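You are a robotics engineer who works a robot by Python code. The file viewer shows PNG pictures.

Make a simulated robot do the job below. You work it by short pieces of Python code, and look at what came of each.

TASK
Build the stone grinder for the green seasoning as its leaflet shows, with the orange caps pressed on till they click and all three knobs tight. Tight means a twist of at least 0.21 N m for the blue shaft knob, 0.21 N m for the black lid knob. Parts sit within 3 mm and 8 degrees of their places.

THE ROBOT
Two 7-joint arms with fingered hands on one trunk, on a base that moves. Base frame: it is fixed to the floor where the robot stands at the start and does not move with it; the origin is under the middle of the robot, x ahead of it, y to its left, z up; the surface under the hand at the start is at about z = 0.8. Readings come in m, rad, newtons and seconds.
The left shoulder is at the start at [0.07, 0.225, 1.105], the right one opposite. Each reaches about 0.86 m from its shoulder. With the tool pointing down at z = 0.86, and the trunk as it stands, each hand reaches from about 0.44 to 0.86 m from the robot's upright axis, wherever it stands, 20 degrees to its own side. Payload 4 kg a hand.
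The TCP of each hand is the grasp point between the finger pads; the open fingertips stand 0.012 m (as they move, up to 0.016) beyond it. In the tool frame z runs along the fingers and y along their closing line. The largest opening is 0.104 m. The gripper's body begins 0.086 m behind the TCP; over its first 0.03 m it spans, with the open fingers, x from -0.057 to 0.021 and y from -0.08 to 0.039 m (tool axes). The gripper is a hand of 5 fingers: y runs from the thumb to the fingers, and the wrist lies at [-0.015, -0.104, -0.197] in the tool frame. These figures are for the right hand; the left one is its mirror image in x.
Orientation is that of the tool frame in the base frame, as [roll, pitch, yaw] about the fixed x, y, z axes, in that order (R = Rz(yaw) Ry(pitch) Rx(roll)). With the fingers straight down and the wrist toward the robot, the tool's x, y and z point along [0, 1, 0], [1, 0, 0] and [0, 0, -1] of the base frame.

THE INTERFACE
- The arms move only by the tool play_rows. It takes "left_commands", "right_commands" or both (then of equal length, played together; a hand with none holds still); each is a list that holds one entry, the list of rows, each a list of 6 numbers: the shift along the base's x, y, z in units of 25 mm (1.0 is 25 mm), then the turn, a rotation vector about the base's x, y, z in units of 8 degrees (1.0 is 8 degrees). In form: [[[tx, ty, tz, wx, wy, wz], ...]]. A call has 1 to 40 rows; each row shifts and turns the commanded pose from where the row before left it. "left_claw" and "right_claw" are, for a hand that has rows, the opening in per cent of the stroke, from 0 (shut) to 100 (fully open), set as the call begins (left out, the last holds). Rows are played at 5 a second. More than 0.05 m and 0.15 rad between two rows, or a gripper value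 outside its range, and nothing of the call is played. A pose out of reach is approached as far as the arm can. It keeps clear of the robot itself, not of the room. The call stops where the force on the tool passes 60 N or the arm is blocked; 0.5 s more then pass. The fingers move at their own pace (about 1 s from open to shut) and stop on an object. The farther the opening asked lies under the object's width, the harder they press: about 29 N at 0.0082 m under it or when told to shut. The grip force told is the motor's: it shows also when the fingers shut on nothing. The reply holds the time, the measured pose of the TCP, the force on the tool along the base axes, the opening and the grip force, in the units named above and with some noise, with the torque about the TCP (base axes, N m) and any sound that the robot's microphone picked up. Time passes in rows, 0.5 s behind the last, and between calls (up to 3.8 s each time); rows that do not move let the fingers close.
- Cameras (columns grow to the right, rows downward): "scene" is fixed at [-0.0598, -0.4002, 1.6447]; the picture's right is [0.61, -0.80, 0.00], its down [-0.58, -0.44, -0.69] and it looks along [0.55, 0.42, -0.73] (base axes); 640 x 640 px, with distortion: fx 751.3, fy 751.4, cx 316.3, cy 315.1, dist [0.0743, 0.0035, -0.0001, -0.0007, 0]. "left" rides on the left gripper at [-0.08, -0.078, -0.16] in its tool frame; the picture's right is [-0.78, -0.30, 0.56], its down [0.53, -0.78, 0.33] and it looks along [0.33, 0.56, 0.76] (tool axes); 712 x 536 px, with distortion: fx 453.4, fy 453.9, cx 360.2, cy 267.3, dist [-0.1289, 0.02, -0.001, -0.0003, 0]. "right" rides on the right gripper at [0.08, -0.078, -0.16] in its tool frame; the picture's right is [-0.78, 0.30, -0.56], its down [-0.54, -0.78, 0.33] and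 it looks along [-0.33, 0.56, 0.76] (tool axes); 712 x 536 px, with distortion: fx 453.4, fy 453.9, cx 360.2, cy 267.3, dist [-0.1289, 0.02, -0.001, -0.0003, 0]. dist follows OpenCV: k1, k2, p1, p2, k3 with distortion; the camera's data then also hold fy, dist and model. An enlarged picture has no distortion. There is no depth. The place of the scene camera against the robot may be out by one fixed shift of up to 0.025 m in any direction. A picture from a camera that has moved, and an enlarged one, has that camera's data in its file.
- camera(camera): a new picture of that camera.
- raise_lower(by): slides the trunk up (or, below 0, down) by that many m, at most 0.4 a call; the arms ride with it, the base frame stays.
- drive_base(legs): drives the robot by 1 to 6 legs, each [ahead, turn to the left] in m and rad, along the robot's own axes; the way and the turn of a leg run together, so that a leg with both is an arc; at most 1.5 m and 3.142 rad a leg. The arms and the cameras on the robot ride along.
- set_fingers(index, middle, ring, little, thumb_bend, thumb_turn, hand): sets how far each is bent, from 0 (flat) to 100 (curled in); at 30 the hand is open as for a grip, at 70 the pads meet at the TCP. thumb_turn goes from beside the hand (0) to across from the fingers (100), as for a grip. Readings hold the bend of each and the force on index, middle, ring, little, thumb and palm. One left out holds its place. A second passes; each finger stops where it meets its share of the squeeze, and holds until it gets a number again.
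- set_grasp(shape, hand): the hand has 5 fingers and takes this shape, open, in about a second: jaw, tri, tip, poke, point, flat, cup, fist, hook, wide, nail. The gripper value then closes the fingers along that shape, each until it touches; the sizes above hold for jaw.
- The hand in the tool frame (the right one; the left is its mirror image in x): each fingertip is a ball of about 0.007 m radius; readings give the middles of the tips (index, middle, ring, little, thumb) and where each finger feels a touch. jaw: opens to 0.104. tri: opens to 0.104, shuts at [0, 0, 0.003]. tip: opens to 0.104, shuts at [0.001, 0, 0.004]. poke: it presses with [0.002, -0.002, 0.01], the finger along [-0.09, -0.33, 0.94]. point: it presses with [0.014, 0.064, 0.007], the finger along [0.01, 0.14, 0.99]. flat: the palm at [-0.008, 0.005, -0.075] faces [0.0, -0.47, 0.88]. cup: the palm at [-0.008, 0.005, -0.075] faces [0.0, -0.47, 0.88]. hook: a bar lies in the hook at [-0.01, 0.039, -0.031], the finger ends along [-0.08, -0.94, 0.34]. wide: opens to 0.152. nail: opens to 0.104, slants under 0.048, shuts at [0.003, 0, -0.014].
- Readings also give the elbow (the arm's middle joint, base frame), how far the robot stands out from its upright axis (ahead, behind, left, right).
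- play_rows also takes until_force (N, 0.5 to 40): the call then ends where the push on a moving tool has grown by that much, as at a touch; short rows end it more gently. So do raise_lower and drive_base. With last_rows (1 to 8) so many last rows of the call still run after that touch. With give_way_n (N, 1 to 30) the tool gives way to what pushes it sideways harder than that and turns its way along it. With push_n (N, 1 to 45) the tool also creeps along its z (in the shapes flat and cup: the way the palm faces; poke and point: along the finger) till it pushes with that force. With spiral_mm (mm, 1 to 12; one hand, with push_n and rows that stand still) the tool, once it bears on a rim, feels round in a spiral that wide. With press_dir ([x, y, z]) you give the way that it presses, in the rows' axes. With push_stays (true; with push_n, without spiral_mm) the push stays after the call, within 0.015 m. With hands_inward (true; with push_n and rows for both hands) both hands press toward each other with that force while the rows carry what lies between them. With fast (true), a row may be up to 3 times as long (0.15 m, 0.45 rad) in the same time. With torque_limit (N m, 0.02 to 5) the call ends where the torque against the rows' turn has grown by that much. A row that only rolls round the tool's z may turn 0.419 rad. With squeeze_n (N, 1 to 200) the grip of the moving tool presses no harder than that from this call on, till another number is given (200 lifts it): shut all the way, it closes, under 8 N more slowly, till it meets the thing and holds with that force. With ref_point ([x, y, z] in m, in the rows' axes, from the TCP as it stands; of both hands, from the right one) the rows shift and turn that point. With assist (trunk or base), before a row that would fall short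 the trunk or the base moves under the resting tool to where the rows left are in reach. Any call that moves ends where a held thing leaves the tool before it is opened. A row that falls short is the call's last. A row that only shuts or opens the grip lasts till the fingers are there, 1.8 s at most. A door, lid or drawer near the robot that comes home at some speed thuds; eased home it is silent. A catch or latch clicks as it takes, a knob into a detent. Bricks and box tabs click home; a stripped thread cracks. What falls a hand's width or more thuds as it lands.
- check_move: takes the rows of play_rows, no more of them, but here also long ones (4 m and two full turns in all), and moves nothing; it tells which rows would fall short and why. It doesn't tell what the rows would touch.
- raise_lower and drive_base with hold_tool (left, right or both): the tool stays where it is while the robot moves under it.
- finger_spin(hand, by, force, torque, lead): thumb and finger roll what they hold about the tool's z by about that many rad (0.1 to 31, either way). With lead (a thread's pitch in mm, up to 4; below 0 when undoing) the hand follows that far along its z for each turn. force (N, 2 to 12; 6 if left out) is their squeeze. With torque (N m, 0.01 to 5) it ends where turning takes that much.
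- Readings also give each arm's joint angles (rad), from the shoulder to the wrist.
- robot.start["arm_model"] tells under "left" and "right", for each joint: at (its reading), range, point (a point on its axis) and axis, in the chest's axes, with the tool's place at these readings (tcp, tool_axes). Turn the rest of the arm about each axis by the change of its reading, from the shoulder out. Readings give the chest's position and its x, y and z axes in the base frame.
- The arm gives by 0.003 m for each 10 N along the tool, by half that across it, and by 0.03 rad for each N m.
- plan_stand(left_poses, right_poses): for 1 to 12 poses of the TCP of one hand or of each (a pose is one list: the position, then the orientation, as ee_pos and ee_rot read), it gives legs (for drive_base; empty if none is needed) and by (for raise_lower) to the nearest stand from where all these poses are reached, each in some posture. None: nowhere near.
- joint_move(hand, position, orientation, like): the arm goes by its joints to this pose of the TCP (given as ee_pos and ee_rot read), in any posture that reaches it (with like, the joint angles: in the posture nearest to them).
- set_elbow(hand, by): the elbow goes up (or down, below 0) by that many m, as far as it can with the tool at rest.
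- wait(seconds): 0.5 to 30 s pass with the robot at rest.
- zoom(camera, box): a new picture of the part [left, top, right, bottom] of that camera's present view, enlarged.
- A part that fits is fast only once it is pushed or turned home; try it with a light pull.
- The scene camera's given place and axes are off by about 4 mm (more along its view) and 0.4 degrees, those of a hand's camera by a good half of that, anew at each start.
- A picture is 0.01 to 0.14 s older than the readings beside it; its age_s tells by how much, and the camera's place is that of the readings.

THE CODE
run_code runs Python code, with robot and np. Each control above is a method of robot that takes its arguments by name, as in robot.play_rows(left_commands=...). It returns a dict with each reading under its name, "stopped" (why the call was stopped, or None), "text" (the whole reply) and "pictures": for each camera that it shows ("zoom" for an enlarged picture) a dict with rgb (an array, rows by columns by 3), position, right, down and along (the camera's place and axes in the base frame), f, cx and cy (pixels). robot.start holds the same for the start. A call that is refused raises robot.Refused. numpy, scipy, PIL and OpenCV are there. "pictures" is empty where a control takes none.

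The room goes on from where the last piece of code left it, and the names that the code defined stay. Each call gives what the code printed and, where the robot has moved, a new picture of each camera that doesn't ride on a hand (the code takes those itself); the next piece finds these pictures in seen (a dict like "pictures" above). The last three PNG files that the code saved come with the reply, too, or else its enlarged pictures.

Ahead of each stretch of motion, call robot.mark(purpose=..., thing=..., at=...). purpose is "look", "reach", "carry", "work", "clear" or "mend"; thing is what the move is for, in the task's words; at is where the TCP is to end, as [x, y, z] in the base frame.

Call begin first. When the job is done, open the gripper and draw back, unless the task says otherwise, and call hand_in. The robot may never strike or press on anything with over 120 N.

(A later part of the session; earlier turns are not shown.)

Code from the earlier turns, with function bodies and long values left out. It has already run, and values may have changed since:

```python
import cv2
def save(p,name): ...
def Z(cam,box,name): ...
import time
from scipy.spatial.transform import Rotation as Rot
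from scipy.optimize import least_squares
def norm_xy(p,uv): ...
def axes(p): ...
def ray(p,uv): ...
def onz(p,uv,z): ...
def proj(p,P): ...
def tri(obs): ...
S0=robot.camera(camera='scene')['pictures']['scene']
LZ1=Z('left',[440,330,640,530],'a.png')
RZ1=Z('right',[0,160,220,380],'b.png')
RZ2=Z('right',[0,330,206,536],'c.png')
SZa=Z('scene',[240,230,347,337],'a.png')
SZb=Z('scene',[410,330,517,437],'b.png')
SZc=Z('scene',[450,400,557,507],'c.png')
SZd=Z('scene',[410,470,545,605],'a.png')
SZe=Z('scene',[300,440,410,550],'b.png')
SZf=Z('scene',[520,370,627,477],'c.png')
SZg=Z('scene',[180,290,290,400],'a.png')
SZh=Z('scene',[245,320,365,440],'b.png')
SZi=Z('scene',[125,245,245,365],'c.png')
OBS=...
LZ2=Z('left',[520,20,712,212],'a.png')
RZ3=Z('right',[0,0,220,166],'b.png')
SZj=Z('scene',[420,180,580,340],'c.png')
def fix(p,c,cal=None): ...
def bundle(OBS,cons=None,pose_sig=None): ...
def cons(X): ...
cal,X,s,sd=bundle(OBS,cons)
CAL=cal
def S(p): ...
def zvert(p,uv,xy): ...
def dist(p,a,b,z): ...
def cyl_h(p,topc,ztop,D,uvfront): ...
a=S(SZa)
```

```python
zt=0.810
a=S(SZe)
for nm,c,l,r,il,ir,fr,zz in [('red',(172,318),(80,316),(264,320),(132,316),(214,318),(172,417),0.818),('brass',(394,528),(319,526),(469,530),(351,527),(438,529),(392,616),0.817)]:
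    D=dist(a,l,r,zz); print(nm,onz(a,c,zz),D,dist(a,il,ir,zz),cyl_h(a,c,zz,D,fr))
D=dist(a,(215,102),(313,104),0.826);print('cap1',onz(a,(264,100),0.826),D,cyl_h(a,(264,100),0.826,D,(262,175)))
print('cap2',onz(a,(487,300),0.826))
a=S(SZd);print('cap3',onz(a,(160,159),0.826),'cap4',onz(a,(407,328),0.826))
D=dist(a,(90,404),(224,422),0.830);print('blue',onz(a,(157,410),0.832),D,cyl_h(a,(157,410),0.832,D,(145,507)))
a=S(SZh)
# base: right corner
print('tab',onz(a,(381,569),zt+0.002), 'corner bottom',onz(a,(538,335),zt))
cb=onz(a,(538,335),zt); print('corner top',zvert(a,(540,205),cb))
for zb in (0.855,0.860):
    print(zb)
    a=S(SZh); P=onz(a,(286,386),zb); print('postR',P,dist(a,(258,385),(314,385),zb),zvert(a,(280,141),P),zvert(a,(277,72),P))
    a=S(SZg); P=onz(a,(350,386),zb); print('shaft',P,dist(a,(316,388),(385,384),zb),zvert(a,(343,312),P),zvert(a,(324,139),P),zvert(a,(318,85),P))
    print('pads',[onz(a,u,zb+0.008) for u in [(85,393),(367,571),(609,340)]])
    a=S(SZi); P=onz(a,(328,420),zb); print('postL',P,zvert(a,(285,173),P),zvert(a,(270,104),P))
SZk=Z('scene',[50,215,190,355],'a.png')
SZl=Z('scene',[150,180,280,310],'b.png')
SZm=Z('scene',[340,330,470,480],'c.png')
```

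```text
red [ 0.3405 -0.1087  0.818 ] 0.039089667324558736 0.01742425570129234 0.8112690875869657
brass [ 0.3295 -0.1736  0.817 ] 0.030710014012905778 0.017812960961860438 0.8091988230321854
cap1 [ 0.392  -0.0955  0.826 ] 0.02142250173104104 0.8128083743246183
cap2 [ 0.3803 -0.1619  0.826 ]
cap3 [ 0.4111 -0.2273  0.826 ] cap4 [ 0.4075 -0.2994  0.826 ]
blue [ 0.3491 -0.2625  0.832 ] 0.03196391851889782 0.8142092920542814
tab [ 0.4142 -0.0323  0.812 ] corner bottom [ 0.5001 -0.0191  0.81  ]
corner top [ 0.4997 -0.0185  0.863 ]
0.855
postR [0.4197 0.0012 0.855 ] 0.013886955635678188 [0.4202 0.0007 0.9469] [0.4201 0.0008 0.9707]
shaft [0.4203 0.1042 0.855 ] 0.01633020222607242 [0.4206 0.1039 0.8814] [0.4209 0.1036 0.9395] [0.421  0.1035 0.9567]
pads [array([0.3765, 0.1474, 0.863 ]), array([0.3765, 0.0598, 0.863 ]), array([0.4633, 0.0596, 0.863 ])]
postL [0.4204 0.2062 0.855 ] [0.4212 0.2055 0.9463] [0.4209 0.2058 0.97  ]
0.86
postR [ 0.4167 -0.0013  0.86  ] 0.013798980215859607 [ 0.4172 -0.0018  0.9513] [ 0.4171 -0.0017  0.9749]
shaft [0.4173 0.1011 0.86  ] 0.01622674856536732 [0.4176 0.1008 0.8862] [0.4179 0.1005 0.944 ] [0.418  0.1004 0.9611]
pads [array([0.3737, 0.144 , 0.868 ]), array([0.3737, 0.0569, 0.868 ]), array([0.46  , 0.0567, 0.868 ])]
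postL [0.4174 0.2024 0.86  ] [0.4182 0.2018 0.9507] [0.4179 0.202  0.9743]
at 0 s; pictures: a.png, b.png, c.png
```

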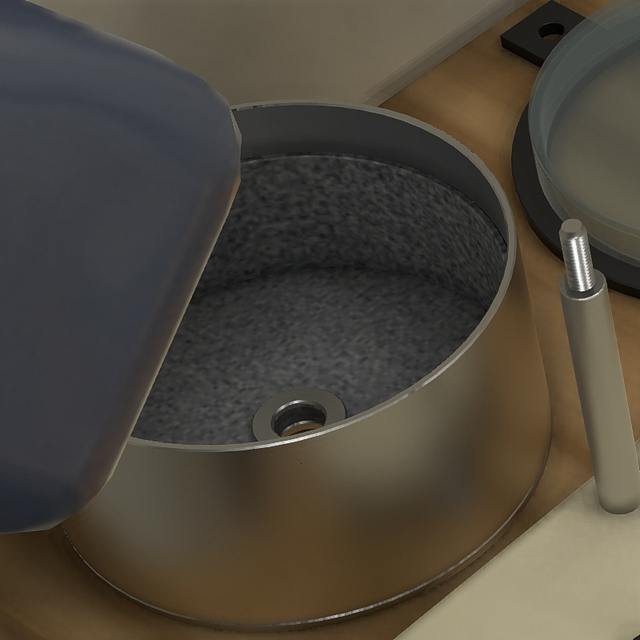

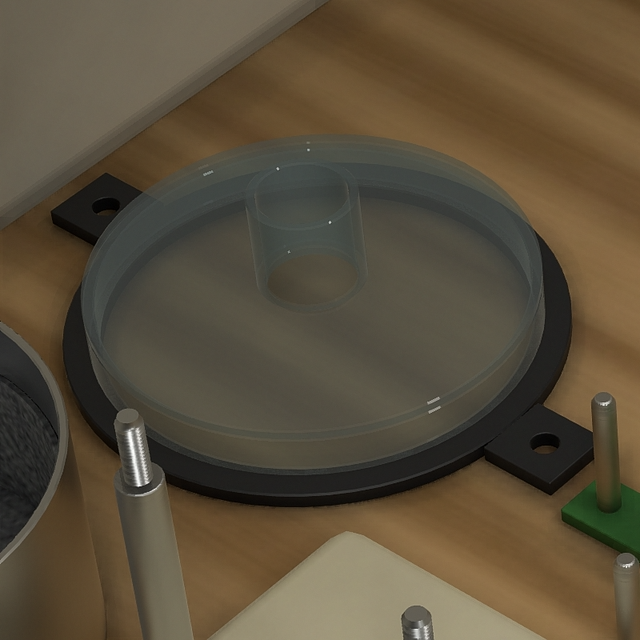

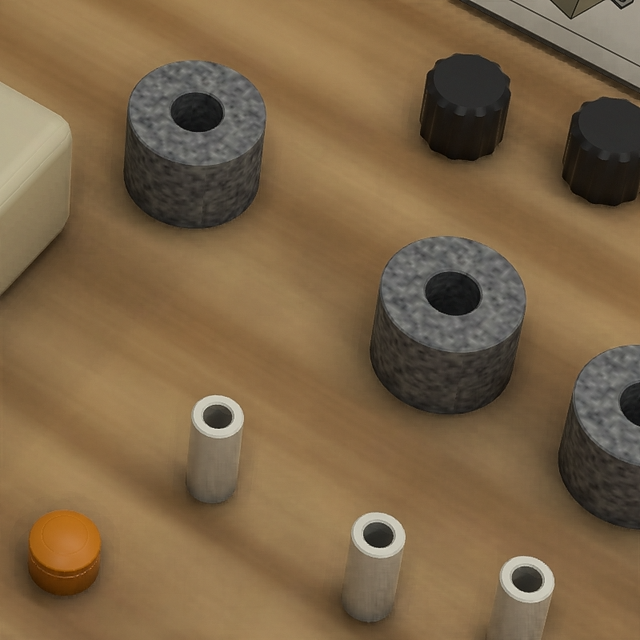

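```python
def circ(P):
    P=np.asarray(P)[:,:2]; A=np.c_[2*P,np.ones(len(P))]; s=np.linalg.lstsq(A,(P**2).sum(1),rcond=None)[0]
    r=np.sqrt(s[2]+s[0]**2+s[1]**2); return s[:2],r,np.abs(np.linalg.norm(P-s[:2],axis=1)-r).max()
a=S(SZk)
bot=[(66,535),(130,592),(270,629),(400,604),(500,530),(545,450)]
print('drum bottom',circ([onz(a,u,zt) for u in bot]))
rim=[(235,104),(310,101),(420,119),(490,170),(518,245),(495,315),(420,388),(320,435),(220,452),(135,446)]
for z in (0.88,0.89,0.895,0.9): print(z,circ([onz(a,u,z) for u in rim]))
for z in (0.818,0.822,0.826): print('hub',onz(a,(299,416),z),dist(a,(252,424),(346,408),z),dist(a,(272,420),(326,412),z))
inn=[(245,158),(320,153),(400,165),(470,203),(500,238)]
for z in (0.87,0.875,0.88): print('inn',z,circ([onz(a,u,z) for u in inn]))
a=S(SZl)
print('ears',onz(a,(545,443),0.815),onz(a,(106,205),0.815))
print('lid ring',circ([onz(a,u,0.815) for u in [(64,345),(100,430),(200,484),(310,496),(430,476),(550,380),(571,310),(548,245)]]))
for z in (0.83,0.835,0.84):print('glass top',z,circ([onz(a,u,z) for u in [(83,280),(120,375),(220,420),(330,428),(450,390),(525,320),(542,260),(480,170),(310,136),(170,170)]]))
c=(onz(a,(545,443),0.815)+onz(a,(106,205),0.815))/2
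print(c,zvert(a,(303,196),c),zvert(a,(313,278),c),dist(a,(246,204),(359,190),0.87),dist(a,(257,202),(349,191),0.87))
a=S(SZm)
print('st1',onz(a,(196,112),0.8435),'st2',onz(a,(452,293),0.8435),'sl1',onz(a,(217,414),0.8445),'sl2',onz(a,(378,535),0.8445))
a=S(SZf)
P=onz(a,(152,268),zt);print('plug',P,zvert(a,(189,137),P),dist(a,(84,255),(221,281),zt),dist(a,(86,150),(290,180),0.85))
print(robot.plan_stand(right_poses=[[0.34,-0.109,0.815,3.1416,0,1.571],[0.33,-0.174,0.815,3.1416,0,1.571],[0.417,0.10,0.87,3.1416,0,1.571],[0.417,0.10,1.0,3.1416,0,1.571],[0.63,-0.15,0.82,3.1416,0,1.571]]))
```

```text
drum bottom (array([0.4001, 0.3407]), np.float64(0.08068261302529421), np.float64(0.0018662735390103241))
0.88 (array([0.4085, 0.3531]), np.float64(0.08346905711339099), np.float64(0.0010170891015026384))
0.89 (array([0.4025, 0.3434]), np.float64(0.08237689046597906), np.float64(0.0010037808070009618))
0.895 (array([0.3995, 0.3385]), np.float64(0.08183080714226779), np.float64(0.000997126659743608))
0.9 (array([0.3965, 0.3336]), np.float64(0.08128472381856429), np.float64(0.0009904725124952468))
hub [0.4044 0.3467 0.818 ] 0.031148172126633962 0.01787032246965493
hub [0.4022 0.3431 0.822 ] 0.030997379529646797 0.017783809774038577
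hub [0.4    0.3396 0.826 ] 0.030846586932659816 0.01769729707842226
inn 0.87 (array([0.399 , 0.3431]), np.float64(0.08084468697596993), np.float64(0.00020433012499215808))
inn 0.875 (array([0.3961, 0.3384]), np.float64(0.0803226044728453), np.float64(0.00020301059260140197))
inn 0.88 (array([0.3932, 0.3336]), np.float64(0.0798005219697297), np.float64(0.000201691060210063))
ears [0.6024 0.2241 0.815 ] [0.6034 0.4266 0.815 ]
lid ring (array([0.602 , 0.3239]), np.float64(0.08560696367505682), np.float64(0.0014785888830650962))
glass top 0.83 (array([0.6071, 0.3298]), np.float64(0.07705769110784669), np.float64(0.0016943756152102835))
glass top 0.835 (array([0.603 , 0.3254]), np.float64(0.07658451026941669), np.float64(0.0016839711239411692))
glass top 0.84 (array([0.599 , 0.3209]), np.float64(0.07611132943098936), np.float64(0.0016735666326751358))
[0.6029 0.3253 0.815 ] [0.6034 0.3249 0.8687] [0.6031 0.3252 0.8336] 0.03713488327332518 0.030220101036839205
st1 [ 0.5416 -0.0399  0.8435] st2 [ 0.5283 -0.1449  0.8435] sl1 [ 0.4458 -0.1124  0.8445] sl2 [ 0.4386 -0.1737  0.8445]
plug [ 0.6178 -0.2646  0.81  ] [ 0.6174 -0.2628  0.857 ] 0.030315527548823794 0.043741589982772645
{'stopped': None, 'text': 'legs: []\nby: 0.1', 'legs': [], 'by': 0.1, 'pictures': {}}
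at 0 s; pictures: scene
```

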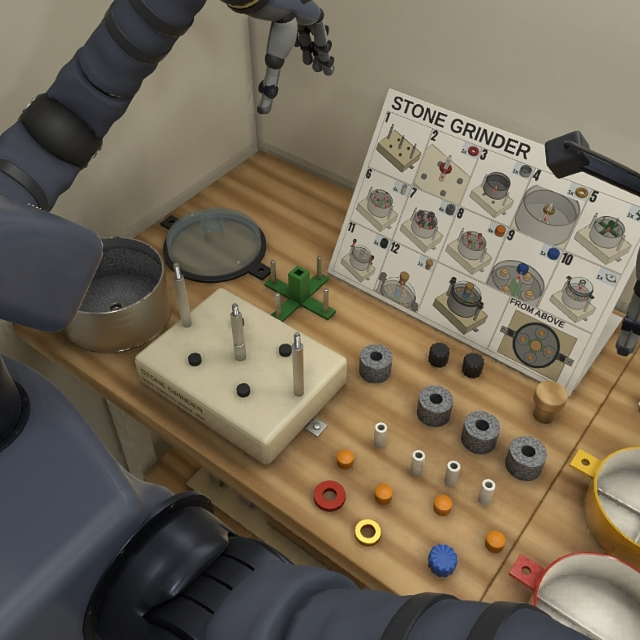

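```python
AM=robot.start['arm_model']
def fk(hand,q,chest=np.array([0,0,1.1042])):
    m=AM[hand]; R=np.eye(3); t=np.zeros(3); pts=[]
    for i in range(7):
        p=np.array(m['point'][i]); a=np.array(m['axis'][i]); a=a/np.linalg.norm(a)
        pts.append(R@p+t+chest)
        Ri=Rot.from_rotvec(a*(q[i]-m['at'][i])).as_matrix()
        t=R@(p-Ri@p)+t; R=R@Ri
    return R@np.array(m['tcp'])+t+chest, R@np.array(m['tool_axes']).T, np.array(pts)
def Rdown(yaw_deg=0,lean_y=0,lean_x=0):
    # yaw 0: wrist toward the robot; lean about tool y / tool x
    return Rot.from_euler('z',yaw_deg,degrees=True).as_matrix()@np.array([[0,1,0],[1,0,0],[0,0,-1.]]).T@Rot.from_euler('y',lean_y,degrees=True).as_matrix()@Rot.from_euler('x',lean_x,degrees=True).as_matrix()
def ik(hand,P,R,q0,chest):
    rg=np.array(AM[hand]['range']); mid=rg.mean(1); hw=(rg[:,1]-rg[:,0])/2
    def f(q):
        p,r,_=fk(hand,q,chest); return np.r_[(p-P)*100,Rot.from_matrix(r@R.T).as_rotvec()*30,0.05*((q-mid)/hw)**3]
    s=least_squares(f,np.clip(q0,rg[:,0]+1e-3,rg[:,1]-1e-3),bounds=(rg[:,0],rg[:,1]),max_nfev=60)
    return s.x,np.linalg.norm(s.fun[:6]),np.min(np.minimum(s.x-rg[:,0],rg[:,1]-s.x))
qR=np.array(AM['right']['at']);qL=np.array(AM['left']['at'])
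print(fk('right',qR)[2])
a=S(S0)
print('table edge left',[onz(a,u,zt) for u in [(260,153),(130,243)]],'back',onz(a,(350,195),zt),'front',[onz(a,u,zt) for u in [(20,335),(200,465),(390,600)]])
print('leaflet',onz(a,(328,273),zt),onz(a,(572,392),zt))
T={'red':(0.34,-0.109,0.815),'brass':(0.33,-0.174,0.815),'shaft':(0.417,0.10,0.89),'shaftH':(0.417,0.10,1.02),'postL':(0.417,0.2,0.99),'k2':(0.627,-0.149,0.825)}
for ch in [(0,0,1.1042),(0,0,1.2042),(0,0,1.28),(-0.12,0,1.1042),(-0.12,0,1.2042),(-0.1,0.08,1.2042)]:
    print(ch)
    for k,P in T.items():
        o=[]
        for yaw in (-30,0,30,60,90,120):
            q,e,m=ik('right',np.array(P),Rdown(yaw),qR,np.array(ch)); o.append('%5.2f'%m if e<0.05 else '  -- ')
        print('  %7s'%k,' '.join(o))
```

```text
[[ 0.0698 -0.1549  1.1043]
 [ 0.0698 -0.2249  1.1043]
 [ 0.0794 -0.3044  1.1625]
 [ 0.1202 -0.4841  1.3033]
 [ 0.2136 -0.4538  1.3276]
 [ 0.3999 -0.3585  1.3528]
 [ 0.4331 -0.3585  1.3089]]
table edge left [array([0.8578, 0.4423, 0.81  ]), array([0.5248, 0.4465, 0.81  ])] back [0.8551 0.2275 0.81  ] front [array([0.2829, 0.4209, 0.81  ]), array([0.2782, 0.0523, 0.81  ]), array([ 0.2795, -0.2382,  0.81  ])]
leaflet [0.6664 0.1364 0.81  ] [ 0.6759 -0.2775  0.81  ]
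(0, 0, 1.1042)
      red   --    --    --    --   0.08  0.00
    brass   --    --    --   0.02  0.20  0.08
    shaft   --    --    --    --    --    -- 
   shaftH   --    --    --    --    --    -- 
    postL   --    --    --    --    --    -- 
       k2   --    --    --    --    --    -- 
(0, 0, 1.2042)
      red   --    --    --    --    --    -- 
    brass   --    --    --    --    --    -- 
    shaft   --    --    --    --    --    -- 
   shaftH   --    --    --    --    --    -- 
    postL   --    --    --    --    --    -- 
       k2   --    --    --    --    --    -- 
(0, 0, 1.28)
      red   --    --    --    --    --    -- 
    brass   --    --    --   0.40   --    -- 
    shaft   --    --    --    --    --    -- 
   shaftH   --    --    --    --    --    -- 
    postL   --    --    --    --    --    -- 
       k2   --    --    --    --    --    -- 
(-0.12, 0, 1.1042)
      red   --    --   0.00  0.04  0.00   -- 
    brass   --   0.04   --   0.15  0.00  0.00
    shaft   --    --    --    --    --    -- 
   shaftH   --    --    --    --    --    -- 
    postL   --    --    --    --    --    -- 
       k2   --    --    --    --    --    -- 
(-0.12, 0, 1.2042)
      red   --    --    --    --    --    -- 
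    brass   --    --    --    --    --    -- 
    shaft   --    --    --    --    --    -- 
   shaftH   --    --    --    --    --    -- 
    postL   --    --    --    --    --    -- 
       k2   --    --    --    --    --    -- 
(-0.1, 0.08, 1.2042)
      red   --    --    --    --    --    -- 
    brass   --    --   0.00   --    --    -- 
    shaft   --    --    --    --    --    -- 
   shaftH   --    --    --    --    --    -- 
    postL   --    --    --    --    --    -- 
       k2   --    --    --    --    --    --
at 0 s; pictures: none, as the robot has not moved
```

```python
def fkJ(hand,q,chest):
    m=AM[hand]; R=np.eye(3); t=np.zeros(3); pts=[];ax=[]
    for i in range(7):
        p=np.array(m['point'][i]); a=np.array(m['axis'][i]); a=a/np.linalg.norm(a)
        pts.append(R@p+t+chest); ax.append(R@a)
        Ri=cv2.Rodrigues(a*(q[i]-m['at'][i]))[0]
        t=R@(p-Ri@p)+t; R=R@Ri
    P=R@np.array(m['tcp'])+t+chest; pts=np.array(pts); ax=np.array(ax)
    return P,R@np.array(m['tool_axes']).T,pts,np.r_[np.cross(ax,P-pts).T,ax.T*0.3]
def ik(hand,P,R,q0,chest,n=80):
    rg=np.array(AM[hand]['range']); mid=rg.mean(1); hw=(rg[:,1]-rg[:,0])/2; q=np.array(q0,float)
    for it in range(n):
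        p,r,_,J=fkJ(hand,q,chest); e=np.r_[P-p,0.3*cv2.Rodrigues(R@r.T)[0].ravel()]
        Jp=J.T@np.linalg.inv(J@J.T+1e-4*np.eye(6)); dq=Jp@e
        if it<n-10: dq+=(np.eye(7)-np.linalg.pinv(J)@J)@(-0.3*((q-mid)/hw)**5/hw)
        dq*=min(1,0.25/max(np.abs(dq).max(),1e-9)); q=np.clip(q+dq,rg[:,0],rg[:,1])
    return q,np.linalg.norm(e),np.min(np.minimum(q-rg[:,0],rg[:,1]-q))
for ch in [(0,0,1.1042),(0,0,1.2042),(0,0,1.28),(-0.12,0,1.1042),(-0.12,0,1.2042),(-0.1,0.08,1.2042)]:
    print(ch)
    for k,P in T.items():
        o=[]
        for yaw in (-30,0,30,60,90,120):
            q,e,m=ik('right',np.array(P),Rdown(yaw),qR,np.array(ch)); o.append('%5.2f'%m if e<0.001 else '  -- ')
        print('  %7s'%k,' '.join(o))
for yaw in (0,30,60,90):
    q,e,m=ik('right',np.array(T['shaft']),Rdown(yaw),qR,np.array([0,0,1.2042]));print(yaw,q,fk('right',q,np.array([0,0,1.2042]))[2][3])
```

```text
(0, 0, 1.1042)
      red   --    --    --   0.04  0.08   -- 
    brass   --    --    --   0.02  0.20  0.08
    shaft   --    --    --    --    --    -- 
   shaftH   --    --    --    --    --    -- 
    postL   --    --    --    --    --    -- 
       k2   --    --    --    --    --    -- 
(0, 0, 1.2042)
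      red   --    --    --    --    --    -- 
    brass   --    --    --    --    --    -- 
    shaft   --    --    --    --    --    -- 
   shaftH   --    --    --    --    --    -- 
    postL   --    --    --    --    --    -- 
       k2   --    --    --    --    --    -- 
(0, 0, 1.28)
      red   --    --    --    --    --    -- 
    brass   --    --    --    --    --    -- 
    shaft   --    --    --    --    --    -- 
   shaftH   --    --    --    --    --    -- 
    postL   --    --    --    --    --    -- 
       k2   --    --    --    --    --    -- 
(-0.12, 0, 1.1042)
      red   --    --   0.00  0.04   --    -- 
    brass   --   0.04  0.14  0.15  0.00   -- 
    shaft   --    --    --    --    --    -- 
   shaftH   --    --    --    --    --    -- 
    postL   --    --    --    --    --    -- 
       k2   --    --    --    --    --    -- 
(-0.12, 0, 1.2042)
      red   --    --    --    --    --    -- 
    brass   --    --    --    --    --    -- 
    shaft   --    --    --    --    --    -- 
   shaftH   --    --    --    --    --    -- 
    postL   --    --    --    --    --    -- 
       k2   --    --    --    --    --    -- 
(-0.1, 0.08, 1.2042)
      red   --    --    --    --    --    -- 
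    brass   --    --    --    --    --    -- 
    shaft   --    --    --    --    --    -- 
   shaftH   --    --    --    --    --    -- 
    postL   --    --    --    --    --    -- 
       k2   --    --    --    --    --    -- 
0 [-1.1519  2.5656  1.0996  2.2105  0.8799 -1.4835  2.4229] [ 0.3352 -0.3897  1.3126]
30 [-1.1519  2.5656  1.0401  2.1877  0.6711 -1.1036  1.9165] [ 0.3353 -0.3902  1.3115]
60 [-1.1519  2.5656  0.9897  2.0744  0.7162 -0.6218  1.3352] [ 0.3354 -0.3906  1.3106]
90 [-1.1519  2.5656  0.9753  1.9061  1.6066 -0.3143  0.0221] [ 0.3354 -0.3908  1.3104]
at 0 s; pictures: none, as the robot has not moved
```

```python
rng=np.random.default_rng(0)
def iks(hand,P,R,chest,n=10):
    rg=np.array(AM[hand]['range']); out=[]
    for i in range(n):
        q0=rg[:,0]+(rg[:,1]-rg[:,0])*(0.15+0.7*rng.random(7))
        q,e,m=ik(hand,np.array(P),R,q0,np.array(chest),60)
        if e<0.001 and not any(np.abs(q-o[0]).max()<0.3 for o in out): out.append((q,m))
    return sorted(out,key=lambda o:-o[1])
t0=time.time()
for ch in [(0,0,1.1042),(0,0,1.25),(-0.15,0,1.25)]:
  for k in ('red','shaft','k2'):
    for yaw in (0,45,90):
        o=iks('right',T[k],Rdown(yaw),ch,12)
        print(ch,k,yaw)
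        for q,m in o[:3]: print('     ',q.round(2),'%.2f'%m,fk('right',q,np.array(ch))[2][3].round(2))
print(time.time()-t0)
```

```text
(0, 0, 1.1042) red 0
(0, 0, 1.1042) red 45
(0, 0, 1.1042) red 90
      [ 1.56  1.02 -1.91  2.29 -1.57  0.7   2.74] 0.22 [ 0.26 -0.5   1.1 ]
      [ 0.49  0.82 -0.67  2.3  -1.79  1.39  2.65] 0.22 [ 0.2  -0.46  0.9 ]
      [-0.99  2.47  0.5   2.29 -1.03  0.17  2.4 ] 0.10 [ 0.3  -0.42  1.23]
(0, 0, 1.1042) shaft 0
      [ 1.84 -0.02 -1.83  1.94 -2.01  1.49 -1.11] 0.38 [ 0.39 -0.2   1.19]
      [ 1.88 -0.03 -1.86  1.94  1.15 -1.45  2.05] 0.37 [ 0.39 -0.2   1.2 ]
(0, 0, 1.1042) shaft 45
      [ 1.44  0.26 -1.51  2.03  0.93 -1.29  1.02] 0.48 [ 0.39 -0.29  1.06]
      [ 2.46 -0.21 -2.43  2.03 -2.39  0.26 -0.99] 0.14 [ 0.28 -0.14  1.34]
(0, 0, 1.1042) shaft 90
      [ 1.52  0.33 -1.56  1.82  1.58 -0.93 -0.1 ] 0.69 [ 0.39 -0.31  1.09]
      [ 1.24  0.28 -1.25  1.82  1.38 -1.22 -0.13] 0.68 [ 0.38 -0.3   1.  ]
(0, 0, 1.1042) k2 0
      [ 1.57  0.64 -1.82  1.65 -2.22  1.04 -1.88] 0.64 [ 0.35 -0.41  1.1 ]
      [ 0.83  0.45 -0.74  1.65  0.46 -1.49  0.7 ] 0.52 [ 0.3  -0.36  0.91]
      [ 0.65  0.16 -0.35  1.65  0.15 -1.6   0.36] 0.41 [ 0.28 -0.27  0.86]
(0, 0, 1.1042) k2 45
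      [ 1.03  0.64 -0.97  1.48  1.19 -1.12 -0.13] 0.89 [ 0.31 -0.41  0.97]
      [ 0.85  0.49 -0.63  1.48  1.   -1.32 -0.24] 0.69 [ 0.3  -0.37  0.92]
      [ 0.7   0.12 -0.12  1.48  0.58 -1.62 -0.53] 0.39 [ 0.3  -0.26  0.87]
(0, 0, 1.1042) k2 90
      [ 1.36  0.54 -1.43  1.02 -1.14  1.24  1.92] 0.77 [ 0.36 -0.38  1.05]
      [ 1.29  0.52 -1.29  1.02  1.89 -1.3  -1.2 ] 0.71 [ 0.36 -0.37  1.03]
      [ 1.55  0.53 -1.82  1.02  2.34 -1.1  -1.33] 0.52 [ 0.36 -0.37  1.09]
(0, 0, 1.25) red 0
      [-0.32  0.23 -0.53  2.27 -0.32 -1.33  0.57] 0.24 [-0.02 -0.29  0.94]
      [-0.04  0.54 -0.86  2.27 -0.23 -1.45  0.99] 0.24 [ 0.07 -0.38  0.96]
      [-0.28  0.29 -0.59  2.27  2.83  1.36 -2.49] 0.03 [-0.   -0.31  0.94]
(0, 0, 1.25) red 45
      [ 0.82  0.96 -1.69  2.23  0.25 -0.83  0.89] 0.28 [ 0.22 -0.48  1.11]
      [-0.28  0.3  -0.3   2.23  0.42 -1.26 -0.35] 0.28 [ 0.   -0.32  0.94]
      [-0.32  0.14 -0.19  2.23 -2.75  1.33  2.62] 0.11 [-0.01 -0.27  0.93]
(0, 0, 1.25) red 90
      [ 0.26  0.77 -0.79  2.03  1.15 -1.13 -0.79] 0.48 [ 0.15 -0.44  1.01]
      [ 0.05  0.53 -0.47  2.03  1.03 -1.4  -0.93] 0.48 [ 0.1  -0.39  0.96]
(0, 0, 1.25) shaft 0
      [ 1.47 -0.06 -2.01  1.81 -2.39  1.46 -1.05] 0.34 [ 0.4  -0.19  1.21]
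      [ 0.41 -0.1  -1.06  1.81 -0.26 -1.77  0.99] 0.23 [ 0.21 -0.18  0.95]
(0, 0, 1.25) shaft 45
      [ 1.12  0.27 -1.65  1.9   0.57 -1.13  1.  ] 0.62 [ 0.36 -0.29  1.11]
      [ 0.64  0.19 -1.15  1.9   0.38 -1.37  0.52] 0.59 [ 0.27 -0.27  0.99]
      [ 1.11  0.27 -1.63  1.9  -2.57  1.14 -2.16] 0.29 [ 0.36 -0.29  1.11]
(0, 0, 1.25) shaft 90
      [ 1.26  0.3  -1.7   1.69  1.35 -0.75 -0.18] 0.70 [ 0.37 -0.3   1.15]
      [ 0.97  0.29 -1.35  1.69  1.18 -1.04 -0.3 ] 0.69 [ 0.34 -0.3   1.07]
      [ 0.75  0.21 -1.08  1.69 -2.11  1.25  2.73] 0.28 [ 0.3  -0.28  1.02]
(0, 0, 1.25) k2 0
      [ 0.75  0.47 -0.99  1.43  0.38 -1.1   0.85] 0.88 [ 0.28 -0.36  1.04]
      [ 0.52  0.26 -0.54  1.43  0.17 -1.19  0.51] 0.66 [ 0.25 -0.3   0.98]
      [ 0.43  0.02 -0.21  1.43 -0.03 -1.21  0.22] 0.42 [ 0.23 -0.23  0.96]
(0, 0, 1.25) k2 45
      [ 0.93  0.58 -1.19  1.24  1.23 -0.77 -0.26] 0.98 [ 0.3  -0.39  1.08]
      [ 0.75  0.48 -0.83  1.24  1.04 -0.94 -0.37] 0.89 [ 0.28 -0.37  1.04]
      [ 0.59  0.26 -0.38  1.24  0.76 -1.17 -0.57] 0.67 [ 0.26 -0.3   0.99]
(0, 0, 1.25) k2 90
      [ 0.99  0.31 -0.89  0.68  1.52 -1.3  -1.48] 0.65 [ 0.34 -0.31  1.08]
      [ 1.08  0.36 -1.21  0.68 -1.33  1.2   1.65] 0.65 [ 0.35 -0.32  1.11]
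      [ 1.21  0.38 -1.63  0.68 -0.93  1.07  1.59] 0.65 [ 0.36 -0.33  1.14]
(-0.15, 0, 1.25) red 0
      [ 0.63  0.61 -1.21  1.89  0.2  -1.31  1.22] 0.62 [ 0.09 -0.4   1.03]
      [ 0.26  0.38 -0.71  1.89  0.02 -1.36  0.79] 0.62 [ 0.02 -0.34  0.95]
(-0.15, 0, 1.25) red 45
      [ 0.69  0.75 -1.19  1.8   0.77 -0.82  0.24] 0.72 [ 0.09 -0.44  1.06]
      [ 0.32  0.51 -0.64  1.8   0.68 -1.1  -0.13] 0.72 [ 0.03 -0.38  0.98]
      [ 0.16  0.2  -0.27  1.8   0.53 -1.31 -0.45] 0.60 [-0.01 -0.28  0.93]
(-0.15, 0, 1.25) red 90
      [ 1.09  0.7  -1.59  1.5  -1.35  0.79  2.11] 0.89 [ 0.15 -0.42  1.13]
      [ 0.67  0.59 -0.93  1.5  -1.74  1.16  2.12] 0.85 [ 0.1  -0.4   1.04]
      [ 0.64  0.57 -0.89  1.5   1.37 -1.19 -1.02] 0.82 [ 0.1  -0.39  1.03]
(-0.15, 0, 1.25) shaft 0
      [ 1.08  0.01 -1.44  1.34  0.44 -1.41  1.35] 0.41 [ 0.21 -0.21  1.1 ]
      [ 1.4  -0.02 -1.88  1.34 -2.36  1.21 -1.5 ] 0.38 [ 0.24 -0.2   1.19]
      [ 0.8  -0.09 -1.05  1.34  0.09 -1.49  1.04] 0.32 [ 0.16 -0.18  1.03]
(-0.15, 0, 1.25) shaft 45
      [ 1.13  0.17 -1.45  1.36  0.85 -0.93  0.49] 0.58 [ 0.22 -0.26  1.11]
      [ 1.42  0.15 -1.88  1.36  1.04 -0.68  0.75] 0.55 [ 0.24 -0.25  1.2 ]
      [ 1.44  0.14 -1.91  1.36 -2.09  0.66 -2.38] 0.54 [ 0.25 -0.25  1.2 ]
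(-0.15, 0, 1.25) shaft 90
      [ 1.21  0.09 -1.46  1.    1.7  -0.95 -0.84] 0.49 [ 0.23 -0.24  1.14]
      [ 1.05  0.05 -1.14  1.    1.4  -1.13 -0.84] 0.45 [ 0.21 -0.22  1.09]
      [ 0.89 -0.07 -0.75  1.    1.03 -1.33 -0.92] 0.33 [ 0.18 -0.19  1.05]
(-0.15, 0, 1.25) k2 0
(-0.15, 0, 1.25) k2 45
(-0.15, 0, 1.25) k2 90
12.233688116073608
at 0 s; pictures: none, as the robot has not moved
```

```python
ps=[robot.camera(camera='right') for i in range(6)]
print(ps[0].keys()); print(ps[0]['text'])
for r in ps: p=r['pictures']['right']; print(p['position'],p['right'],p['along'])
print(robot.start['right_ee_pos'],robot.start['right_fingertips'])
import inspect
print([m for m in dir(robot) if not m.startswith('_')])
for m in ('joint_move','play_rows','check_move','set_grasp','finger_spin','mark','wait','raise_lower'):
    try: print(m,inspect.signature(getattr(robot,m)),getattr(robot,m).__doc__)
    except Exception as e: print(m,e)
```

```text
dict_keys(['stopped', 'text', 'taken', 'pictures'])
taken
[ 0.4274 -0.2629  1.3162] [ 0.2964 -0.7767  0.5557] [ 0.5562 -0.3326 -0.7616]
[ 0.4274 -0.2629  1.3162] [ 0.2964 -0.7767  0.5557] [ 0.5562 -0.3326 -0.7616]
[ 0.4274 -0.2629  1.3162] [ 0.2964 -0.7767  0.5557] [ 0.5562 -0.3326 -0.7616]
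[ 0.4274 -0.2629  1.3162] [ 0.2964 -0.7767  0.5557] [ 0.5562 -0.3326 -0.7616]
[ 0.4274 -0.2629  1.3162] [ 0.2964 -0.7767  0.5557] [ 0.5562 -0.3326 -0.7616]
[ 0.4274 -0.2629  1.3162] [ 0.2964 -0.7767  0.5557] [ 0.5562 -0.3326 -0.7616]
[0.5049, -0.3426, 1.1564] [[0.0058, 0.0583, 0.0027], [-0.0113, 0.0586, 0.0036], [-0.0276, 0.0594, 0.0002], [-0.0433, 0.0571, -0.019], [0.0, -0.0592, 0.0024]]
['Refused', 'start']
joint_move (**given) None
play_rows (**given) None
check_move (**given) None
set_grasp (**given) None
finger_spin (**given) None
mark (**given) None
wait (**given) None
raise_lower (**given) None
at 0 s; pictures: none, as the robot has not moved
```

```python
for cz in (1.15,1.22,1.28):
  ch=np.array([0,0,cz])
  for k,P in (('drum',(0.40,0.34,0.865)),('drumUp',(0.40,0.34,1.04)),('overShaft',(0.417,0.1,1.04)),('lid',(0.603,0.325,0.86))):
    for yaw in (15,0,-20):
        o=iks('left',P,Rdown(yaw),ch,10)
        print(cz,k,yaw,' | '.join(str(q.round(1))+' %.2f '%m+str(fk('left',q,ch)[2][3].round(2)) for q,m in o[:2]))
ch=np.array([0,0,1.224])
q1,e,m=ik('right',np.array([0.34,-0.109,0.93]),Rdown(60),np.array([0.8,0.9,-1.4,2.2,0.6,-0.8,0.3]),ch);print(q1,e,m)
for s in np.linspace(0,1,11):
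    p,r,pts=fk('right',qR+(q1-qR)*s,ch);print(p,r[:,2],pts[3])
```

```text
1.15 drum 15 [-0.2  1.4 -0.1  2.4 -2.5  1.3 -1.9] 0.09 [0.08 0.55 1.09] | [ 1.1  1.5 -1.5  2.4 -2.5  1.2 -1.7] 0.09 [0.1  0.55 1.14]
1.15 drum 0 [-0.5  1.3  0.2  2.4 -2.4  1.1 -2.3] 0.13 [0.05 0.54 1.07] | [-0.3  1.   0.2  2.4  0.8 -1.3  0.6] 0.13 [0.04 0.51 0.99]
1.15 drum -20 [ 1.2  1.7 -1.6  2.3 -2.1  0.7 -2.7] 0.23 [0.06 0.56 1.15] | [-0.4  1.   0.3  2.3  1.  -1.2  0.1] 0.23 [0.03 0.51 0.99]
1.15 drumUp 15 [ 0.8  1.5 -0.4  2.4 -1.9  1.6 -2. ] 0.09 [0.11 0.55 1.14] | [ 0.2  2.  -0.   2.4 -1.8  1.1 -1.9] 0.09 [0.06 0.53 1.28]
1.15 drumUp 0 [ 1.   1.6 -0.7  2.4 -1.7  1.3 -2.3] 0.13 [0.07 0.56 1.17] | [ 1.5  1.6 -1.1  2.4 -1.8  1.3 -2.4] 0.13 [0.07 0.56 1.16]
1.15 drumUp -20 [ 0.6  1.9 -0.4  2.3  1.7 -0.9  0.3] 0.22 [0.04 0.54 1.23] | [-0.1  1.4  0.5  2.3  1.5 -1.4  0.3] 0.22 [0.08 0.55 1.09]
1.15 overShaft 15 [ 2.1  0.6 -1.8  2.3 -1.8  1.6 -1.2] 0.19 [0.31 0.39 1.3 ] | [ 2.1  0.6 -1.7  2.3  1.4 -1.6  2. ] 0.19 [0.32 0.39 1.28]
1.15 overShaft 0 [ 2.   0.7 -1.7  2.4 -1.8  1.5 -1.5] 0.15 [0.31 0.42 1.27] | [ 2.   0.7 -1.6  2.4  1.3 -1.6  1.7] 0.15 [0.31 0.43 1.25]
1.15 overShaft -20 [-0.7  2.4  1.   2.4 -1.8  1.  -1.8] 0.15 [0.25 0.43 1.34] | [ 1.7  0.8 -1.3  2.4 -1.9  1.5 -1.9] 0.15 [0.31 0.45 1.18]
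1.15 lid 15 [ 1.3  1.  -1.6  1.7  0.8 -1.1  1.2] 0.79 [0.25 0.5  1.11] | [ 0.9  0.9 -0.9  1.7  0.7 -1.3  0.9] 0.70 [0.24 0.48 1.02]
1.15 lid 0 [ 1.   1.  -1.1  1.7  0.9 -1.1  0.7] 0.82 [0.23 0.5  1.06] | [ 0.7  0.9 -0.7  1.7  0.8 -1.2  0.6] 0.79 [0.23 0.48 1.  ]
1.15 lid -20 [ 1.   1.  -1.   1.6  1.2 -1.   0.2] 0.91 [0.23 0.5  1.06] | [ 0.7  0.9 -0.6  1.6  1.1 -1.1  0.1] 0.88 [0.22 0.48 1.  ]
1.22 drum 15 [-0.2  0.3  0.3  2.3  0.2 -1.5  0.2] 0.20 [0.03 0.31 0.9 ] | [-0.3  0.7  0.1  2.3  0.3 -1.4  0.7] 0.20 [0.02 0.44 0.98]
1.22 drum 0 [-0.4  1.3 -0.1  2.3 -2.6  0.9 -2.2] 0.24 [0.06 0.54 1.13] | [-0.3  0.5  0.3  2.3  0.5 -1.4  0.1] 0.24 [0.01 0.38 0.93]
1.22 drum -20 [-0.3  0.7  0.3  2.2  0.9 -1.3 -0.2] 0.32 [0.01 0.43 0.97] | [-0.4  1.1  0.1  2.2  0.9 -0.9  0.1] 0.32 [0.02 0.51 1.07]
1.22 drumUp 15 [-0.5  1.5  0.5  2.5 -2.1  1.4 -2. ] 0.04 [0.09 0.56 1.21] | [ 2.6 -0.3  2.5  2.5 -1.  -0.7 -2.1] 0.04 [0.25 0.14 1.48]
1.22 drumUp 0 [-0.3  1.4  0.5  2.4 -2.   1.4 -2.4] 0.08 [0.07 0.55 1.16] | [ 2.5 -0.3  2.3  2.4  2.   0.9  1. ] 0.08 [0.28 0.14 1.46]
1.22 drumUp -20 [ 0.7  1.8 -0.7  2.3 -1.7  0.8 -2.8] 0.18 [0.04 0.55 1.28] | [ 2.5 -0.2  2.3  2.3  1.7  1.1  0.8] 0.18 [0.29 0.18 1.47]
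1.22 overShaft 15 [ 2.   0.6 -1.9  2.4 -2.   1.6 -1.1] 0.15 [0.34 0.38 1.33] | [ 1.8  0.6 -1.8  2.4  1.1 -1.7  2. ] 0.15 [0.35 0.39 1.29]
1.22 overShaft 0 [ 1.6  0.7 -1.6  2.4  1.  -1.6  1.7] 0.10 [0.33 0.42 1.24] | [-0.9  2.6  1.   2.4 -2.   1.2 -1.2] 0.00 [0.31 0.39 1.38]
1.22 overShaft -20 [ 1.8  0.8 -1.8  2.4 -2.1  1.2 -1.8] 0.10 [0.3  0.46 1.28] | [-0.9  2.4  0.9  2.4  1.1 -0.9  1.5] 0.10 [0.28 0.42 1.38]
1.22 lid 15 [ 1.2  1.  -1.5  1.6  0.7 -1.   1.2] 0.88 [0.25 0.49 1.14] | [ 0.5  0.7 -0.5  1.6  0.4 -1.3  0.7] 0.73 [0.22 0.43 1.01]
1.22 lid 0 [ 0.6  0.8 -0.6  1.6  0.7 -1.1  0.5] 0.90 [0.21 0.46 1.04] | [ 0.8  1.  -1.   1.6  0.8 -1.   0.7] 0.90 [0.22 0.48 1.08]
1.22 lid -20 [ 1.1  1.  -1.5  1.5  1.2 -0.7  0.2] 1.00 [0.24 0.5  1.14] | [ 0.5  0.7 -0.3  1.5  0.8 -1.2 -0.2] 0.82 [0.21 0.42 0.99]
1.28 drum 15 [-0.3  0.8 -0.1  2.2  0.2 -1.2  0.8] 0.33 [0.01 0.46 1.05] | [-0.2  1.1 -0.4  2.2  0.2 -1.1  1.2] 0.33 [0.06 0.52 1.14]
1.28 drum 0 [-0.2  0.2  0.3  2.2  0.4 -1.3 -0.2] 0.36 [0.01 0.29 0.96] | [ 1.3  1.4 -2.1  2.2  0.2 -0.7  1.5] 0.36 [0.14 0.55 1.25]
1.28 drum -20 [-0.2  1.3 -0.4  2.1  0.7 -0.6  0.5] 0.44 [0.07 0.54 1.19] | [-0.3  0.5  0.3  2.1 -2.4  1.2  2.8] 0.20 [0.   0.39 1.  ]
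1.28 drumUp 15 [ 1.1  1.6 -1.3  2.5 -2.3  1.2 -1.8] 0.05 [0.09 0.56 1.28] | [-0.2  1.8 -0.1  2.5  0.8 -1.1  1.5] 0.05 [0.11 0.55 1.35]
1.28 drumUp 0 [ 2.3 -0.2  2.5  2.4  2.2  0.9  0.7] 0.09 [0.32 0.18 1.49] | [-0.4  1.3  0.4  2.4  0.9 -1.3  0.8] 0.09 [0.05 0.54 1.19]
1.28 drumUp -20 [ 2.2 -0.2  2.3  2.3  2.   1.2  0.6] 0.19 [0.34 0.18 1.46] | [-0.4  1.2  0.5  2.3  1.2 -1.2  0.2] 0.19 [0.04 0.54 1.18]
1.28 overShaft 15 [ 1.7  0.6 -1.9  2.4  0.9 -1.6  2.1] 0.16 [0.36 0.38 1.32] | [ 1.3  0.6 -1.5  2.4  0.8 -1.9  1.9] 0.11 [0.35 0.4  1.21]
1.28 overShaft 0 [ 1.7  0.7 -1.8  2.4  0.8 -1.5  1.8] 0.11 [0.34 0.42 1.3 ]
1.28 overShaft -20 [ 1.3  0.8 -1.4  2.4 -2.4  1.4 -1.9] 0.11 [0.3  0.46 1.22] | [ 0.6  0.5 -0.7  2.4  0.5 -1.8  0.7] 0.11 [0.24 0.38 1.04]
1.28 lid 15 [ 0.6  0.8 -0.9  1.5  0.5 -1.1  0.9] 0.95 [0.22 0.45 1.1 ] | [ 0.4 -0.   0.3  1.5 -0.1 -1.2 -0.1] 0.37 [0.21 0.22 0.98]
1.28 lid 0 [ 0.5  0.8 -0.6  1.5  0.6 -1.   0.5] 1.02 [0.21 0.44 1.07] | [ 0.8  0.9 -1.2  1.5  0.7 -0.8  0.8] 1.02 [0.23 0.48 1.14]
1.28 lid -20 [ 1.   1.  -1.4  1.4  1.2 -0.6  0.2] 1.11 [0.24 0.48 1.17] | [ 0.4  0.5 -0.2  1.4  0.7 -1.1 -0.3] 0.88 [0.2  0.38 1.02]
[ 0.8915  1.064  -1.2629  2.4641  0.938  -1.0121  0.3429] 1.3092278833360675e-16 0.04912724755843367
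[ 0.5044 -0.3435  1.2754] [ 0.0001  0.     -1.    ] [ 0.1202 -0.4841  1.4231]
[ 0.4878 -0.3939  1.2303] [-0.0259 -0.0163 -0.9995] [ 0.0985 -0.5074  1.3935]
[ 0.4698 -0.4232  1.1782] [-0.062  -0.0181 -0.9979] [ 0.0831 -0.5264  1.3591]
[ 0.4535 -0.4306  1.1231] [-0.0997 -0.0113 -0.995 ] [ 0.075  -0.5408  1.3216]
[ 0.4402 -0.4171  1.0696] [-0.1323 -0.0026 -0.9912] [ 0.0746 -0.5503  1.2826]
[ 0.4294 -0.3854  1.022 ] [-0.1541  0.0031 -0.9881] [ 0.0821 -0.5547  1.2442]
[ 0.4195 -0.3392  0.9835] [-0.1605  0.0033 -0.987 ] [ 0.097  -0.554   1.2082]
[ 0.4078 -0.2833  0.9557] [-0.1482 -0.001  -0.989 ] [ 0.1187 -0.5484  1.1762]
[ 0.3919 -0.2229  0.9387] [-0.116  -0.0062 -0.9932] [ 0.1459 -0.538   1.1498]
[ 0.3696 -0.1632  0.9309] [-0.0651 -0.0075 -0.9978] [ 0.1773 -0.5231  1.1301]
[ 0.34  -0.109  0.93 ] [-0. -0. -1.] [ 0.2113 -0.5042  1.1178]
at 0 s; pictures: none, as the robot has not moved
```

```python
def sweep(hand,P,R,ch,q0,step=0.08):
    rg=np.array(AM[hand]['range']); P=np.array(P); ch=np.array(ch)
    q,e,m=ik(hand,P,R,q0,ch,50)
    if e>0.001: return []
    out=[]
    for sg in (1,-1):
        qq=q.copy(); prev=None
        for i in range(45):
            p,r,pts,J=fkJ(hand,qq,ch)
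            m=np.min(np.minimum(qq-rg[:,0],rg[:,1]-qq))
            if m<0: break
            out.append((qq.copy(),m,pts[3]))
            n=np.linalg.svd(J)[2][-1]
            if prev is None: n*=sg*np.sign(n[2])
            elif n@prev<0: n=-n
            prev=n; qq=qq+step*n
            for _ in range(1):
                p,r,pts,J=fkJ(hand,qq,ch); qq=qq+np.linalg.pinv(J)@np.r_[P-p,0.3*cv2.Rodrigues(R@r.T)[0].ravel()]
    return out
qn=np.array([0.7,0.5,-0.8,1.8,0.6,-1.2,0.5])
LT=[('drum',(0.40,0.34,0.865),0),('drumUp',(0.40,0.34,1.04),0),('drumMid',(0.41,0.22,1.04),-30),('overSh',(0.417,0.1,1.04),-45),('onSh',(0.417,0.1,0.92),-45),('lid',(0.603,0.325,0.86),0),('lidOn',(0.417,0.1,1.01),0),('cross',(0.592,0.137,0.86),0)]
RT=[('red',(0.34,-0.109,0.815),45),('redUp',(0.34,-0.109,0.93),45),('brass',(0.33,-0.174,0.815),45),('shaft',(0.417,0.1,0.89),45),('shaftH',(0.417,0.1,1.02),45),('pin+y',(0.417,0.152,0.92),0),('pin+y90',(0.417,0.152,0.92),90),('postL',(0.417,0.2,0.99),60),('k2',(0.627,-0.149,0.825),30),('plug',(0.618,-0.264,0.85),20),('cross',(0.592,0.137,0.86),45)]
t0=time.time()
print('            ',[t[0] for t in LT],[t[0] for t in RT])
for b in (0,0.06,0.12):
  for cz in (1.1042,1.2,1.3):
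    ch=(-b,0,cz); o=[]
    for k,P,y in LT:
        s=[x for x in sweep('left',P,Rdown(y),ch,qn) if x[2][1]<0.36]
        o.append('%5.2f'%max(x[1] for x in s) if s else '  -- ')
    o.append(' | ')
    for k,P,y in RT:
        s=sweep('right',P,Rdown(y),ch,qn)
        o.append('%5.2f'%max(x[1] for x in s) if s else '  -- ')
    print(b,cz,' '.join(o))
print(time.time()-t0)
```

```text
['drum', 'drumUp', 'drumMid', 'overSh', 'onSh', 'lid', 'lidOn', 'cross'] ['red', 'redUp', 'brass', 'shaft', 'shaftH', 'pin+y', 'pin+y90', 'postL', 'k2', 'plug', 'cross']
0 1.1042   --    --    --    --   0.11  0.35  0.17  0.37  |    --    --    --   0.49  0.55  0.27  0.57  0.41  0.94  0.88  0.47
0 1.2  0.20   --    --   0.08  0.21  0.61  0.10  0.58  |   0.15   --   0.13  0.55  0.49  0.28  0.57  0.41  1.07  0.98  0.45
0 1.3  0.41   --   0.12  0.20  0.36  0.80  0.16  0.85  |   0.42  0.12  0.40  0.67  0.52  0.30  0.55  0.41  0.96  1.18  0.37
0.06 1.1042  0.11   --    --   0.07  0.23  0.49  0.20  0.55  |   0.16  0.11  0.13  0.67  0.67  0.30  0.53  0.40  0.99  1.11  0.36
0.06 1.2  0.37   --    --   0.20  0.42  0.72  0.23  0.75  |   0.32  0.14  0.29  0.67  0.67  0.31  0.53  0.41  0.92  1.16  0.31
0.06 1.3  0.57  0.18  0.23  0.38  0.56  0.84  0.23  0.87  |   0.57  0.29  0.54  0.64  0.67  0.30  0.49  0.40  0.78  0.97  0.13
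0.12 1.1042  0.20   --    --   0.22  0.34  0.66  0.27  0.86  |   0.37  0.32  0.33  0.64  0.63  0.30  0.46  0.35  0.79  0.94   -- 
0.12 1.2  0.50   --   0.06  0.31  0.51  0.82  0.26  0.82  |   0.51  0.35  0.48  0.63  0.64  0.30  0.45  0.36  0.60  0.80   -- 
0.12 1.3  0.76  0.25  0.32  0.48  0.77  0.71  0.34  0.71  |   0.74  0.48  0.71  0.59  0.64  0.27  0.39  0.35   --   0.38   -- 
14.92254638671875
at 0 s; pictures: none, as the robot has not moved
```

```python
ST={}
def upd(r,show=True,hands=('right',)):
    global ST
    ST=r
    if show:
        s='t %.1f stopped: %s'%(r.get('t',-1),r.get('stopped'))
        for h in hands:
            s+='\n %s pos %s rot %s F %s T %s w %.4f gf %.1f ff %s q %s elbow %s'%(h,r[h+'_ee_pos'],r[h+'_ee_rot'],r[h+'_force'],r[h+'_ft_torque'],r[h+'_grip_width'],r[h+'_gripper_force'],r[h+'_finger forces'],np.round(r[h+'_joint angles'],2),r[h+'_elbow'])
        known=set(robot.start.keys())
        ex={k:v for k,v in r.items() if k not in known and not (k.startswith('left_') and 'left' not in hands) and not (k.startswith('right_') and 'right' not in hands)}
        if ex: s+='\n '+str(ex)
        print(s)
    return r
robot.mark(purpose='reach',thing='red washer',at=[0.340,-0.109,0.817])
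r=upd(robot.drive_base(legs=[[-0.06,0.0]]),hands=('left','right'))
r=upd(robot.raise_lower(by=0.19),hands=('left','right'))
print(r['text'])
L1=robot.camera(camera='left')['pictures']['left'];R1=robot.camera(camera='right')['pictures']['right']
save(L1,'l.png');save(R1,'r.png')
```

```text
t 1.6 stopped: None
 left pos [0.5362, 0.1351, 1.1695] rot [-3.141, 0.0, 1.571] F [-0.7, 0.0, 0.3] T [0.01, -0.03, 0.03] w 0.1036 gf 0.0 ff [0.0, 0.0, 0.1, 0.1, 0.0, 0.0] q [ 1.62  0.35 -0.74  1.47  0.89 -2.01  0.72] elbow [0.3239, 0.3256, 1.1352]
 right pos [0.4471, -0.3436, 1.1545] rot [-3.139, 0.002, 1.573] F [0.3, 0.3, -0.6] T [0.0, 0.07, -0.02] w 0.1035 gf 0.0 ff [0.0, 0.0, 0.0, 0.0, 0.0, 0.0] q [-0.16  2.21  0.51  1.78  1.94 -1.12  0.52] elbow [0.062, -0.4826, 1.3036]
t 4.5 stopped: None
 left pos [0.5363, 0.1347, 1.359] rot [3.14, 0.0, 1.571] F [0.8, -0.3, -0.2] T [-0.02, 0.0, -0.01] w 0.1036 gf 0.1 ff [0.1, 0.0, 0.0, 0.0, 0.0, 0.0] q [ 1.62  0.35 -0.74  1.47  0.89 -2.01  0.72] elbow [0.3195, 0.3282, 1.3247]
 right pos [0.4449, -0.3432, 1.3434] rot [-3.139, 0.002, 1.573] F [-0.5, 0.7, 0.2] T [-0.01, -0.02, -0.02] w 0.1035 gf 0.2 ff [0.0, 0.0, 0.0, 0.1, 0.0, 0.1] q [-0.17  2.21  0.52  1.78  1.94 -1.12  0.53] elbow [0.0598, -0.4886, 1.4911]
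t: 4.5
left_ee_pos: [0.5363, 0.1347, 1.359]
left_ee_rot: [3.14, 0.0, 1.571]
left_force: [0.8, -0.3, -0.2]
left_ft_torque: [-0.02, 0.0, -0.01]
left_grip_width: 0.1036
left_gripper_force: 0.1
left_shape: jaw
left_bend: [30.0, 30.0, 30.0, 30.0, 30.0, 97.0]
left_finger forces: [0.1, 0.0, 0.0, 0.0, 0.0, 0.0]
left_fingertips: [[-0.0057, 0.0577, 0.0031], [0.0111, 0.0592, 0.0043], [0.0277, 0.0603, 0.0004], [0.0432, 0.0572, -0.018], [-0.0001, -0.0601, 0.0016]]
left_joint angles: [1.621, 0.354, -0.742, 1.47, 0.888, -2.007, 0.717]
left_elbow: [0.3195, 0.3282, 1.3247]
right_ee_pos: [0.4449, -0.3432, 1.3434]
right_ee_rot: [-3.139, 0.002, 1.573]
right_force: [-0.5, 0.7, 0.2]
right_ft_torque: [-0.01, -0.02, -0.02]
right_grip_width: 0.1035
right_gripper_force: 0.2
right_shape: jaw
right_bend: [30.0, 30.0, 30.0, 30.0, 30.0, 97.0]
right_finger forces: [0.0, 0.0, 0.0, 0.1, 0.0, 0.1]
right_fingertips: [[0.0058, 0.0583, 0.0027], [-0.0113, 0.0586, 0.0036], [-0.0276, 0.0594, 0.0002], [-0.0433, 0.0571, -0.019], [0.0, -0.0592, 0.0024]]
right_joint angles: [-0.166, 2.208, 0.515, 1.782, 1.941, -1.119, 0.529]
right_elbow: [0.0598, -0.4886, 1.4911]
trunk travel left (down, up): [-0.79, 0.15]
robot x, y, heading: [-0.0587, 0.0012, -0.0]
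stands out: [0.673, 0.27, 0.406, 0.565]
chest position: [-0.0606, -0.0006, 1.2934]
chest axes: [[1.0, 0.0001, -0.0005], [-0.0001, 1.0, 0.0002], [0.0005, -0.0002, 1.0]]
at 5 s; pictures: scene, l.png, r.png
```

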